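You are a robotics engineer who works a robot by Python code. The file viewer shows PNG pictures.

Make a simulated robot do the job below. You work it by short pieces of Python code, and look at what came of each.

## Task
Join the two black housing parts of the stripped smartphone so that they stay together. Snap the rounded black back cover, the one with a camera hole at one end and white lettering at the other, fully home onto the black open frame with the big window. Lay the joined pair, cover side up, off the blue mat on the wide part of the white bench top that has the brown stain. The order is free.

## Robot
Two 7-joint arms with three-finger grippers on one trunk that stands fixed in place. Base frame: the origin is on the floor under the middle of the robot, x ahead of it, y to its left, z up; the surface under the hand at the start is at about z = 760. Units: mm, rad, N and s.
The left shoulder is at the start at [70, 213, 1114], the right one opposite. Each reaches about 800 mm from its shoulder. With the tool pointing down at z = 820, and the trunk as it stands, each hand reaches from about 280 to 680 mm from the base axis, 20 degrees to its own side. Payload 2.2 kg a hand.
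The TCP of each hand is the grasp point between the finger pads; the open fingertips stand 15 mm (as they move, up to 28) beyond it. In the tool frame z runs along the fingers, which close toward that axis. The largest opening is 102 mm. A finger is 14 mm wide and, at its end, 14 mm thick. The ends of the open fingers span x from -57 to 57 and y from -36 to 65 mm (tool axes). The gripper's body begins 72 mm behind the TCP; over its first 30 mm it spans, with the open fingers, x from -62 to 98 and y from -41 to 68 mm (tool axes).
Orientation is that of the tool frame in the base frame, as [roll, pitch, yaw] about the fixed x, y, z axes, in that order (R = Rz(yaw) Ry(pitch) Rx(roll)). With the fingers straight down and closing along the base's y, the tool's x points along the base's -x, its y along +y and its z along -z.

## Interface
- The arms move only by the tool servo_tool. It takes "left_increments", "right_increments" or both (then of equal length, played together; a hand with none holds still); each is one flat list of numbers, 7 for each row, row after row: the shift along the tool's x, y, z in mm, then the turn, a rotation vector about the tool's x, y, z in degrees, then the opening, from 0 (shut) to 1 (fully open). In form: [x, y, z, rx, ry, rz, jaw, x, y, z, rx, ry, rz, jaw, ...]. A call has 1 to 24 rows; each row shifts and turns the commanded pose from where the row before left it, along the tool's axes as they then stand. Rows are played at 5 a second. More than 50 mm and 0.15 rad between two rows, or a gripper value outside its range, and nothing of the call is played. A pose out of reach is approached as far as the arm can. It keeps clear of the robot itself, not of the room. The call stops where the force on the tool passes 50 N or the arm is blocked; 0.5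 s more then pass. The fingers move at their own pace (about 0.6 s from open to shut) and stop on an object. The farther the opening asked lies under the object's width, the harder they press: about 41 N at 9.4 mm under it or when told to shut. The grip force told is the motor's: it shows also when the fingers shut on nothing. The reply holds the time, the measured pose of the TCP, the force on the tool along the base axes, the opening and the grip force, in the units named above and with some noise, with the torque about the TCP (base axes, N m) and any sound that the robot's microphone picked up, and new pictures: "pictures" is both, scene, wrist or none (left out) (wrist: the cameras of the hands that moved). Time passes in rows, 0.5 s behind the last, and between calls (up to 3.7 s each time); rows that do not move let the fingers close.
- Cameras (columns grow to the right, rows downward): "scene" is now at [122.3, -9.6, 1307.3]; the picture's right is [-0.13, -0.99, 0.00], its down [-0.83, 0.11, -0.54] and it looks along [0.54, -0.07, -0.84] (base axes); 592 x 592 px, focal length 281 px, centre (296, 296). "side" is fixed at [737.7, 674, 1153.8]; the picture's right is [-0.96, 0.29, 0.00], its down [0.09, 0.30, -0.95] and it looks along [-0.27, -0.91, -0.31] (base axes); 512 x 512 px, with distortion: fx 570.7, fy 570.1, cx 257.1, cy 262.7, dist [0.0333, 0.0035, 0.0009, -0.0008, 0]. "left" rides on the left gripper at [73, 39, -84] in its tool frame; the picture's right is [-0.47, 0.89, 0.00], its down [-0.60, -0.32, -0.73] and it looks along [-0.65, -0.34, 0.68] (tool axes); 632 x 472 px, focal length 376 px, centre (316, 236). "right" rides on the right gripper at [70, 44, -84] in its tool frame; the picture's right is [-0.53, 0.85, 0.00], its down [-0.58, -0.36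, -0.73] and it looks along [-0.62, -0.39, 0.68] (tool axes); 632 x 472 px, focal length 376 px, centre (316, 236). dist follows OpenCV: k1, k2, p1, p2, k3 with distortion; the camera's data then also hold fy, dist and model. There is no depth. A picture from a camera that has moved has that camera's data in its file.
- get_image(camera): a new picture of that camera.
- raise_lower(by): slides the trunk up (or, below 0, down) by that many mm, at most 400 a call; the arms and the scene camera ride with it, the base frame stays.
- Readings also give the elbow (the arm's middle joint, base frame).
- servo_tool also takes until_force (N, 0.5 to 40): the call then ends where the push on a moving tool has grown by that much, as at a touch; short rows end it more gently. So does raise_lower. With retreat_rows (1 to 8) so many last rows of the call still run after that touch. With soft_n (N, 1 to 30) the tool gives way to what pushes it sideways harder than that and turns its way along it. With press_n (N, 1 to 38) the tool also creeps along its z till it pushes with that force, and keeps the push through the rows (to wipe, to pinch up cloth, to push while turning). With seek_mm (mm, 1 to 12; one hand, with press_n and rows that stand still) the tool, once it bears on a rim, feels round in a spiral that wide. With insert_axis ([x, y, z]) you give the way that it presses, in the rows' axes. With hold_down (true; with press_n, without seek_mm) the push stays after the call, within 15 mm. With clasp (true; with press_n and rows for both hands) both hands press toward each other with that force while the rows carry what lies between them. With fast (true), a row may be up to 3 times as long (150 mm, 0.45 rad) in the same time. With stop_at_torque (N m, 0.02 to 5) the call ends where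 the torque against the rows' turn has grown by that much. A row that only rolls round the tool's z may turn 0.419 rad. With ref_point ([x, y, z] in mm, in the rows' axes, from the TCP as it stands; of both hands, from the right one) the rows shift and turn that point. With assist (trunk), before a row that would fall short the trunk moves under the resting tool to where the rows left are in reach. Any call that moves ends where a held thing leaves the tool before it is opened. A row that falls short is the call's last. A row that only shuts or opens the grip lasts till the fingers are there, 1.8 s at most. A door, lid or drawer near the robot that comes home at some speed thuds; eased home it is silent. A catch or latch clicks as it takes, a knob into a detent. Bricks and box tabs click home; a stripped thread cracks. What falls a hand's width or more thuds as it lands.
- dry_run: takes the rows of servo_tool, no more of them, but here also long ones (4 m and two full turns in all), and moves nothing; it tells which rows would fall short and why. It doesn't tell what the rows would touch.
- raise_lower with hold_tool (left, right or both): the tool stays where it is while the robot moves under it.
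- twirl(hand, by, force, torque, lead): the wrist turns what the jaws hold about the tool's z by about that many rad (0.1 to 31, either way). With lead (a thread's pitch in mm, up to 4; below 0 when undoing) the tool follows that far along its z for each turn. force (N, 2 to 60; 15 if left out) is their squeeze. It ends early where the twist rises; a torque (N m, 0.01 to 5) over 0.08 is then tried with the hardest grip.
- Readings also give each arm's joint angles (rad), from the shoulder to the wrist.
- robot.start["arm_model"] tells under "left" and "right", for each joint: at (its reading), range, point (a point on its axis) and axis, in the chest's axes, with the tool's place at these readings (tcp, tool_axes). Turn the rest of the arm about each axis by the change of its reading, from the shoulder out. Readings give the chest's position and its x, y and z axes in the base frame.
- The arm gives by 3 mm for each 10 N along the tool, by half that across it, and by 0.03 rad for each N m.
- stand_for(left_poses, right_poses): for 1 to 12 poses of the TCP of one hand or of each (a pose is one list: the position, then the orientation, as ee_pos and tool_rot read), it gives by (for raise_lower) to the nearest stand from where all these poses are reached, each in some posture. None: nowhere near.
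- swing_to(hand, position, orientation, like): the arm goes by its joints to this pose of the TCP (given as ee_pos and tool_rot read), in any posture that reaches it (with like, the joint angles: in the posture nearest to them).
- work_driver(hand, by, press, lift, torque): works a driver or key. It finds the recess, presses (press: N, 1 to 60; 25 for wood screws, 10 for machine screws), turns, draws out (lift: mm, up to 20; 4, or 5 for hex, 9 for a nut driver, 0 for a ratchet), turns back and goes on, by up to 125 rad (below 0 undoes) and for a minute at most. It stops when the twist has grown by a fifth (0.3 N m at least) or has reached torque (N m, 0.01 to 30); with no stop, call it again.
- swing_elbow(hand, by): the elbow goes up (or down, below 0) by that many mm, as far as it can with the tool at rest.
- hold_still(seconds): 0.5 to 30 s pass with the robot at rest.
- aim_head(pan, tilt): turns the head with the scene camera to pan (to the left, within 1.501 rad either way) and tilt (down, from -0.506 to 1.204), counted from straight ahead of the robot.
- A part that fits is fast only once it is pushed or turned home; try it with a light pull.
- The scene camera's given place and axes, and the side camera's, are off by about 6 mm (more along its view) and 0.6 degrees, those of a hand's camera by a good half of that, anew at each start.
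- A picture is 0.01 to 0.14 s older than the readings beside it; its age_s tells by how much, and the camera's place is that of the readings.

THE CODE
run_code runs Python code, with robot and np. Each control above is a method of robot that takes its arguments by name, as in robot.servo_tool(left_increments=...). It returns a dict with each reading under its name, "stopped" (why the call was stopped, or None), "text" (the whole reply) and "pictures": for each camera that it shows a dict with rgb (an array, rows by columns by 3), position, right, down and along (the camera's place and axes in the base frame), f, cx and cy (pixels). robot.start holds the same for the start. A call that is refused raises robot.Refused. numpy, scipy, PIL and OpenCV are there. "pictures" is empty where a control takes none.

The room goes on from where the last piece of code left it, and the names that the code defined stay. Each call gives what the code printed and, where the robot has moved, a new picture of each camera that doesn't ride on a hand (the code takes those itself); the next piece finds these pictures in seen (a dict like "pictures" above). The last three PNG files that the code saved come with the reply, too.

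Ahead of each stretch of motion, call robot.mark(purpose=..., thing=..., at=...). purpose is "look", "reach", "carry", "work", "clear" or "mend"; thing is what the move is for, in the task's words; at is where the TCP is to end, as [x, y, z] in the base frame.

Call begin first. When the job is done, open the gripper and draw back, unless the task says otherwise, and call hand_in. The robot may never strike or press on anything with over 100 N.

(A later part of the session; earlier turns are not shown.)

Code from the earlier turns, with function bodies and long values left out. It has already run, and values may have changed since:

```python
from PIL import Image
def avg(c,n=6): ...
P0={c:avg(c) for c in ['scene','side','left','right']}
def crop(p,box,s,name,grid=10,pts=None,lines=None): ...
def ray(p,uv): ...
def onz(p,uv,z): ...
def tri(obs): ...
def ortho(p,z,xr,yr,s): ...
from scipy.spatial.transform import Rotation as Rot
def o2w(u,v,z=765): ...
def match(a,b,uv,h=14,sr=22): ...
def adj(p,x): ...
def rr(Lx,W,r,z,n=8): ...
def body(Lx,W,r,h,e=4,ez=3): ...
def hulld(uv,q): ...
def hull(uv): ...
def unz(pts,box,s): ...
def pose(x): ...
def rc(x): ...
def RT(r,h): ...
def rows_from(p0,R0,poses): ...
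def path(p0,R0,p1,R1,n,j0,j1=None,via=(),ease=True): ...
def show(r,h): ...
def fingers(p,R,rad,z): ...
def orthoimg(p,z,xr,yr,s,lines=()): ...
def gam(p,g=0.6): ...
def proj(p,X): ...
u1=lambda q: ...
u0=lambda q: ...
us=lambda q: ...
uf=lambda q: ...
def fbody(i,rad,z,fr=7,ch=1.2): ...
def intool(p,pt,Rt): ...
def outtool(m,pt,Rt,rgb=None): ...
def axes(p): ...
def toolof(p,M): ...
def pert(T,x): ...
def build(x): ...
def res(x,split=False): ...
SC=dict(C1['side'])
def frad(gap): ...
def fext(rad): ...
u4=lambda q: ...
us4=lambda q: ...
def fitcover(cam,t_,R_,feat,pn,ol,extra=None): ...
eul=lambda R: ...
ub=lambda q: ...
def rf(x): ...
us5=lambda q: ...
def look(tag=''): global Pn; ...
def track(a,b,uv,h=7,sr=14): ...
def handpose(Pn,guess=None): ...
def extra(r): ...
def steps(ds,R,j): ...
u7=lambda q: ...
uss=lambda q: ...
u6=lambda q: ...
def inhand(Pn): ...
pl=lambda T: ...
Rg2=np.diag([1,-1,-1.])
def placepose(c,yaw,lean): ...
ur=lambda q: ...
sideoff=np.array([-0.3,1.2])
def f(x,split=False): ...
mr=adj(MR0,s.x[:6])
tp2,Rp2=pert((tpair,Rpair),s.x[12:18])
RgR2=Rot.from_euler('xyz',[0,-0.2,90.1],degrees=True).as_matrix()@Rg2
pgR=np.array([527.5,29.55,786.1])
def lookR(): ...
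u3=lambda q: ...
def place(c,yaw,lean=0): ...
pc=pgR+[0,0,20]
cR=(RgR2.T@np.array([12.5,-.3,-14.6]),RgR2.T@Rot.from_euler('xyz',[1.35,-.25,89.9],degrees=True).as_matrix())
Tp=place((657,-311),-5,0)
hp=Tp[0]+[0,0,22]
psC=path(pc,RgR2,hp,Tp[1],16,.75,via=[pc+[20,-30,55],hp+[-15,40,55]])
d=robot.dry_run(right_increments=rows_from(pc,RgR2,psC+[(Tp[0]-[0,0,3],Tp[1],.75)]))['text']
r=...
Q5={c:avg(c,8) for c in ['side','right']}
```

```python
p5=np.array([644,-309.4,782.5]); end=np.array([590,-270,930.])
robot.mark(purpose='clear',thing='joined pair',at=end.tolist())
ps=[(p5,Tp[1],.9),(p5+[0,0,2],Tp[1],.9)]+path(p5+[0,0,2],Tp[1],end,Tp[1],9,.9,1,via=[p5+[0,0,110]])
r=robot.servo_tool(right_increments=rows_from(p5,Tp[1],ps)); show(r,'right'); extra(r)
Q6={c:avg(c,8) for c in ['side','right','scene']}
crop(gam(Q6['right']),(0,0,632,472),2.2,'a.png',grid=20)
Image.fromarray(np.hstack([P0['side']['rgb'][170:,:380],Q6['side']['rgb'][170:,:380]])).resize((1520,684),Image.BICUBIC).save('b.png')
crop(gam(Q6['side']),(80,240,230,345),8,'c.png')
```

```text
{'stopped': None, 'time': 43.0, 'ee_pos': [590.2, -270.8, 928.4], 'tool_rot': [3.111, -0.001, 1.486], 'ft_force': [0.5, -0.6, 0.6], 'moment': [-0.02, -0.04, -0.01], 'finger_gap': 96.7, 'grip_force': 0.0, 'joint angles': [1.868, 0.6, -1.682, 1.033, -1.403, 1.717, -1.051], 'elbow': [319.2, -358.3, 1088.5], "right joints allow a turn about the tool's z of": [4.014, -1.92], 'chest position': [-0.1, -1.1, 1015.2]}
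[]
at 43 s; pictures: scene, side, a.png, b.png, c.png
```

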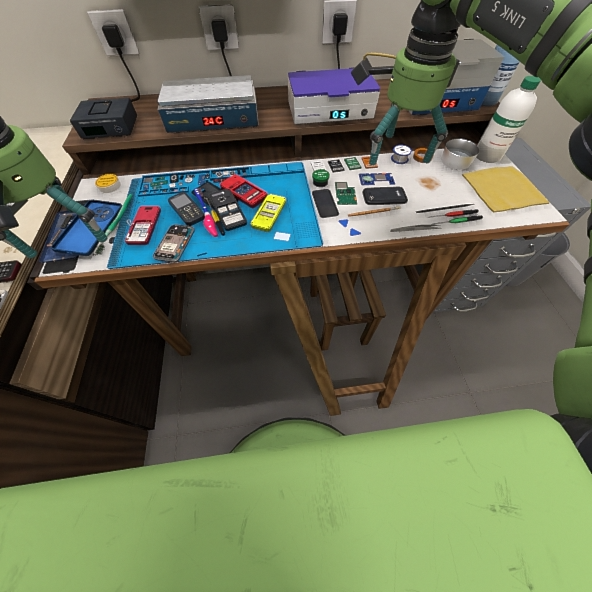

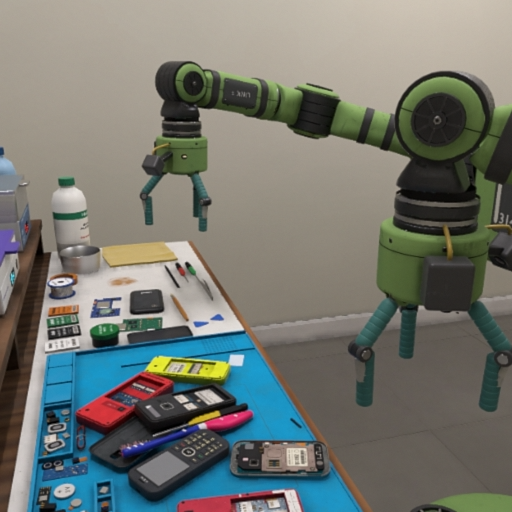

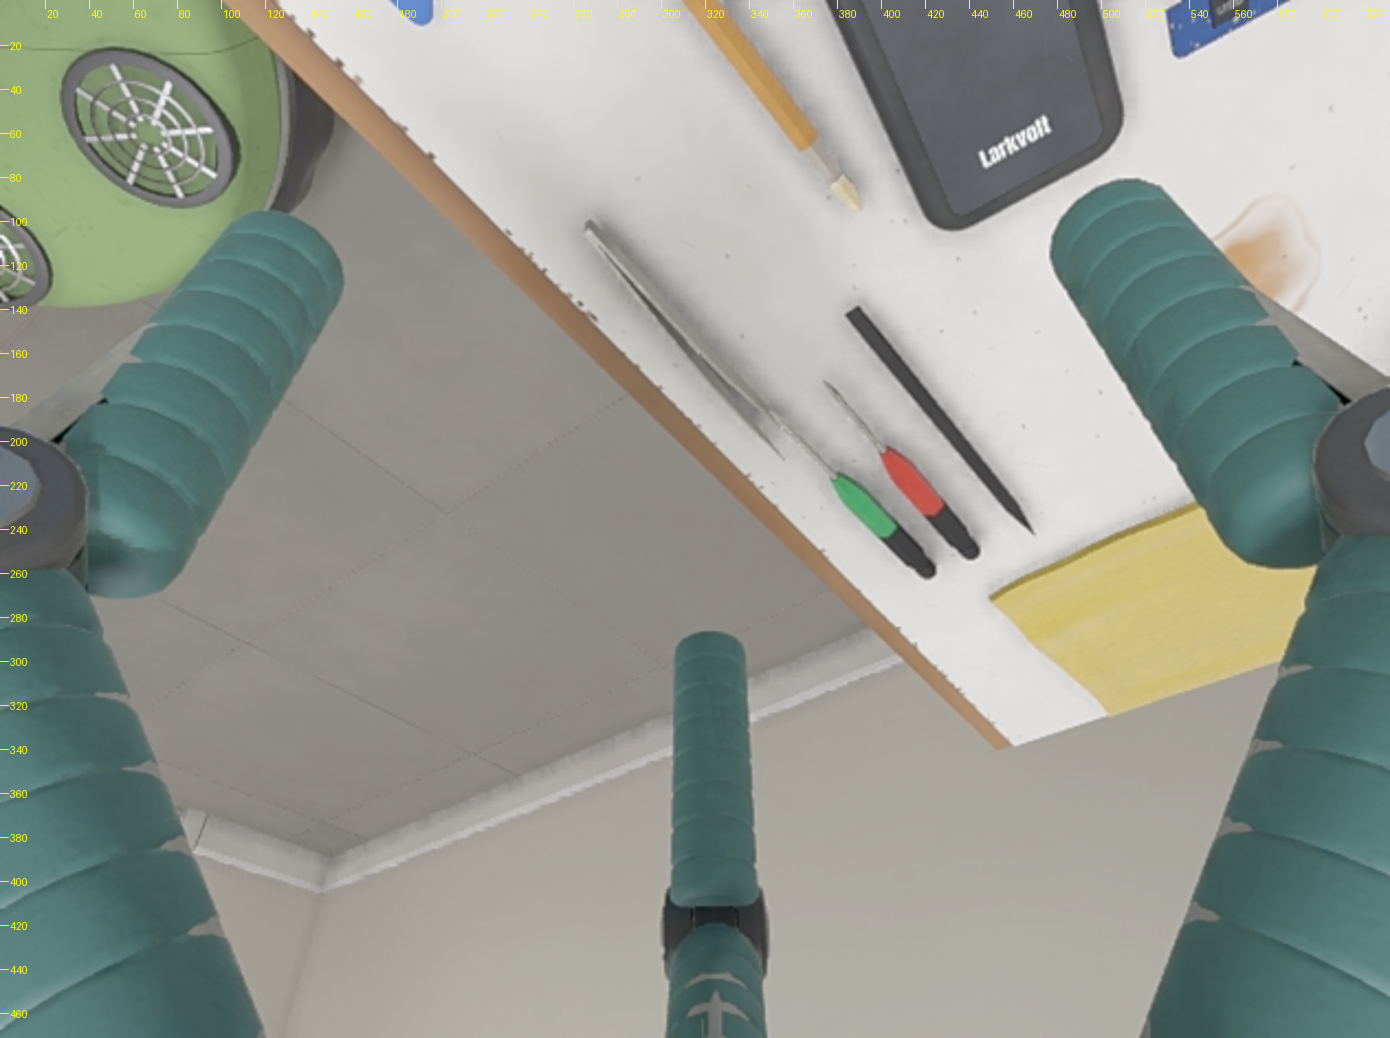

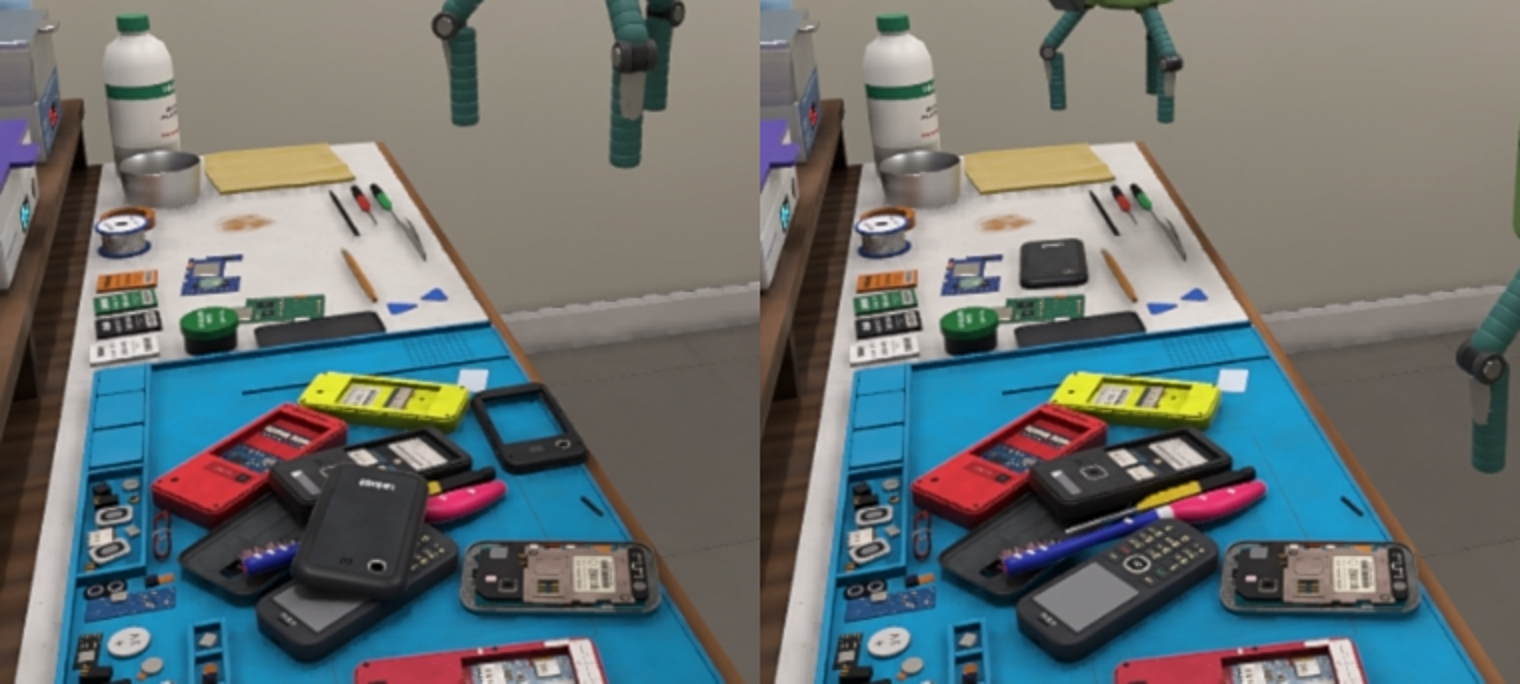

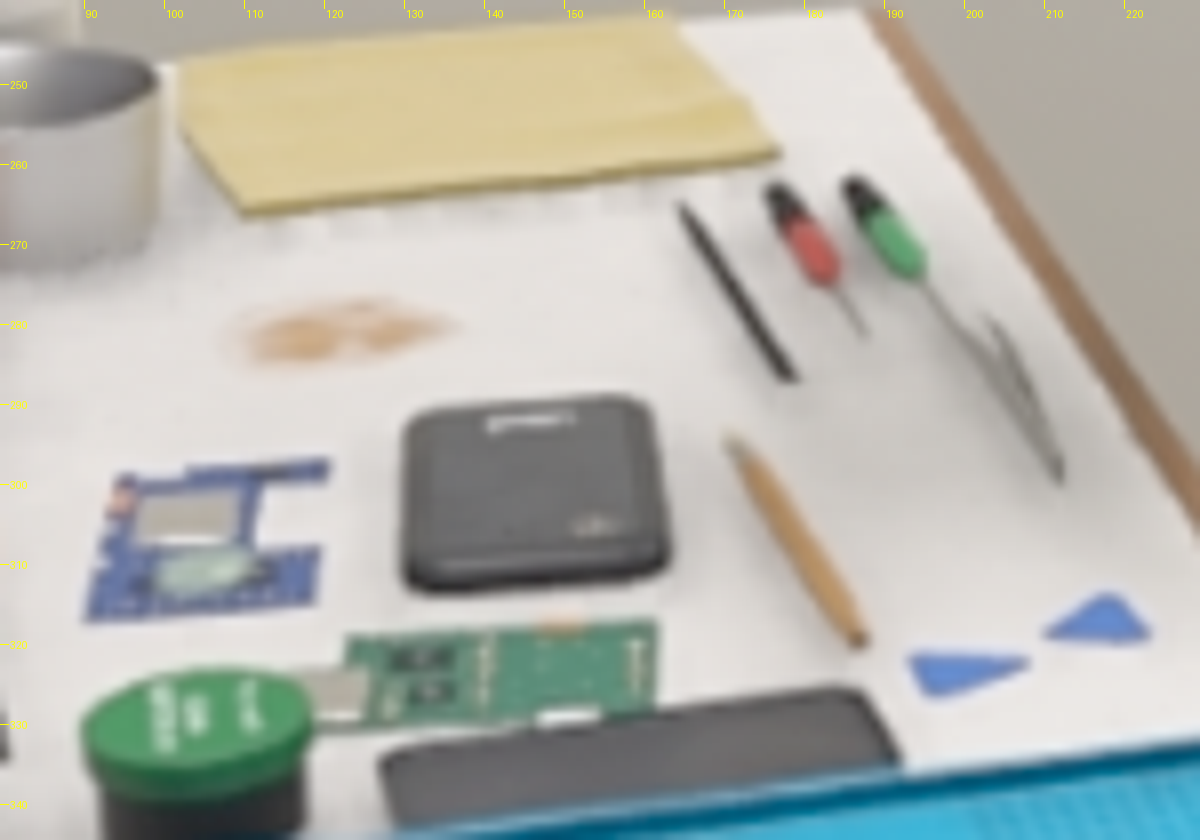

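Request:
hand_in()

```text
Handed in.
```

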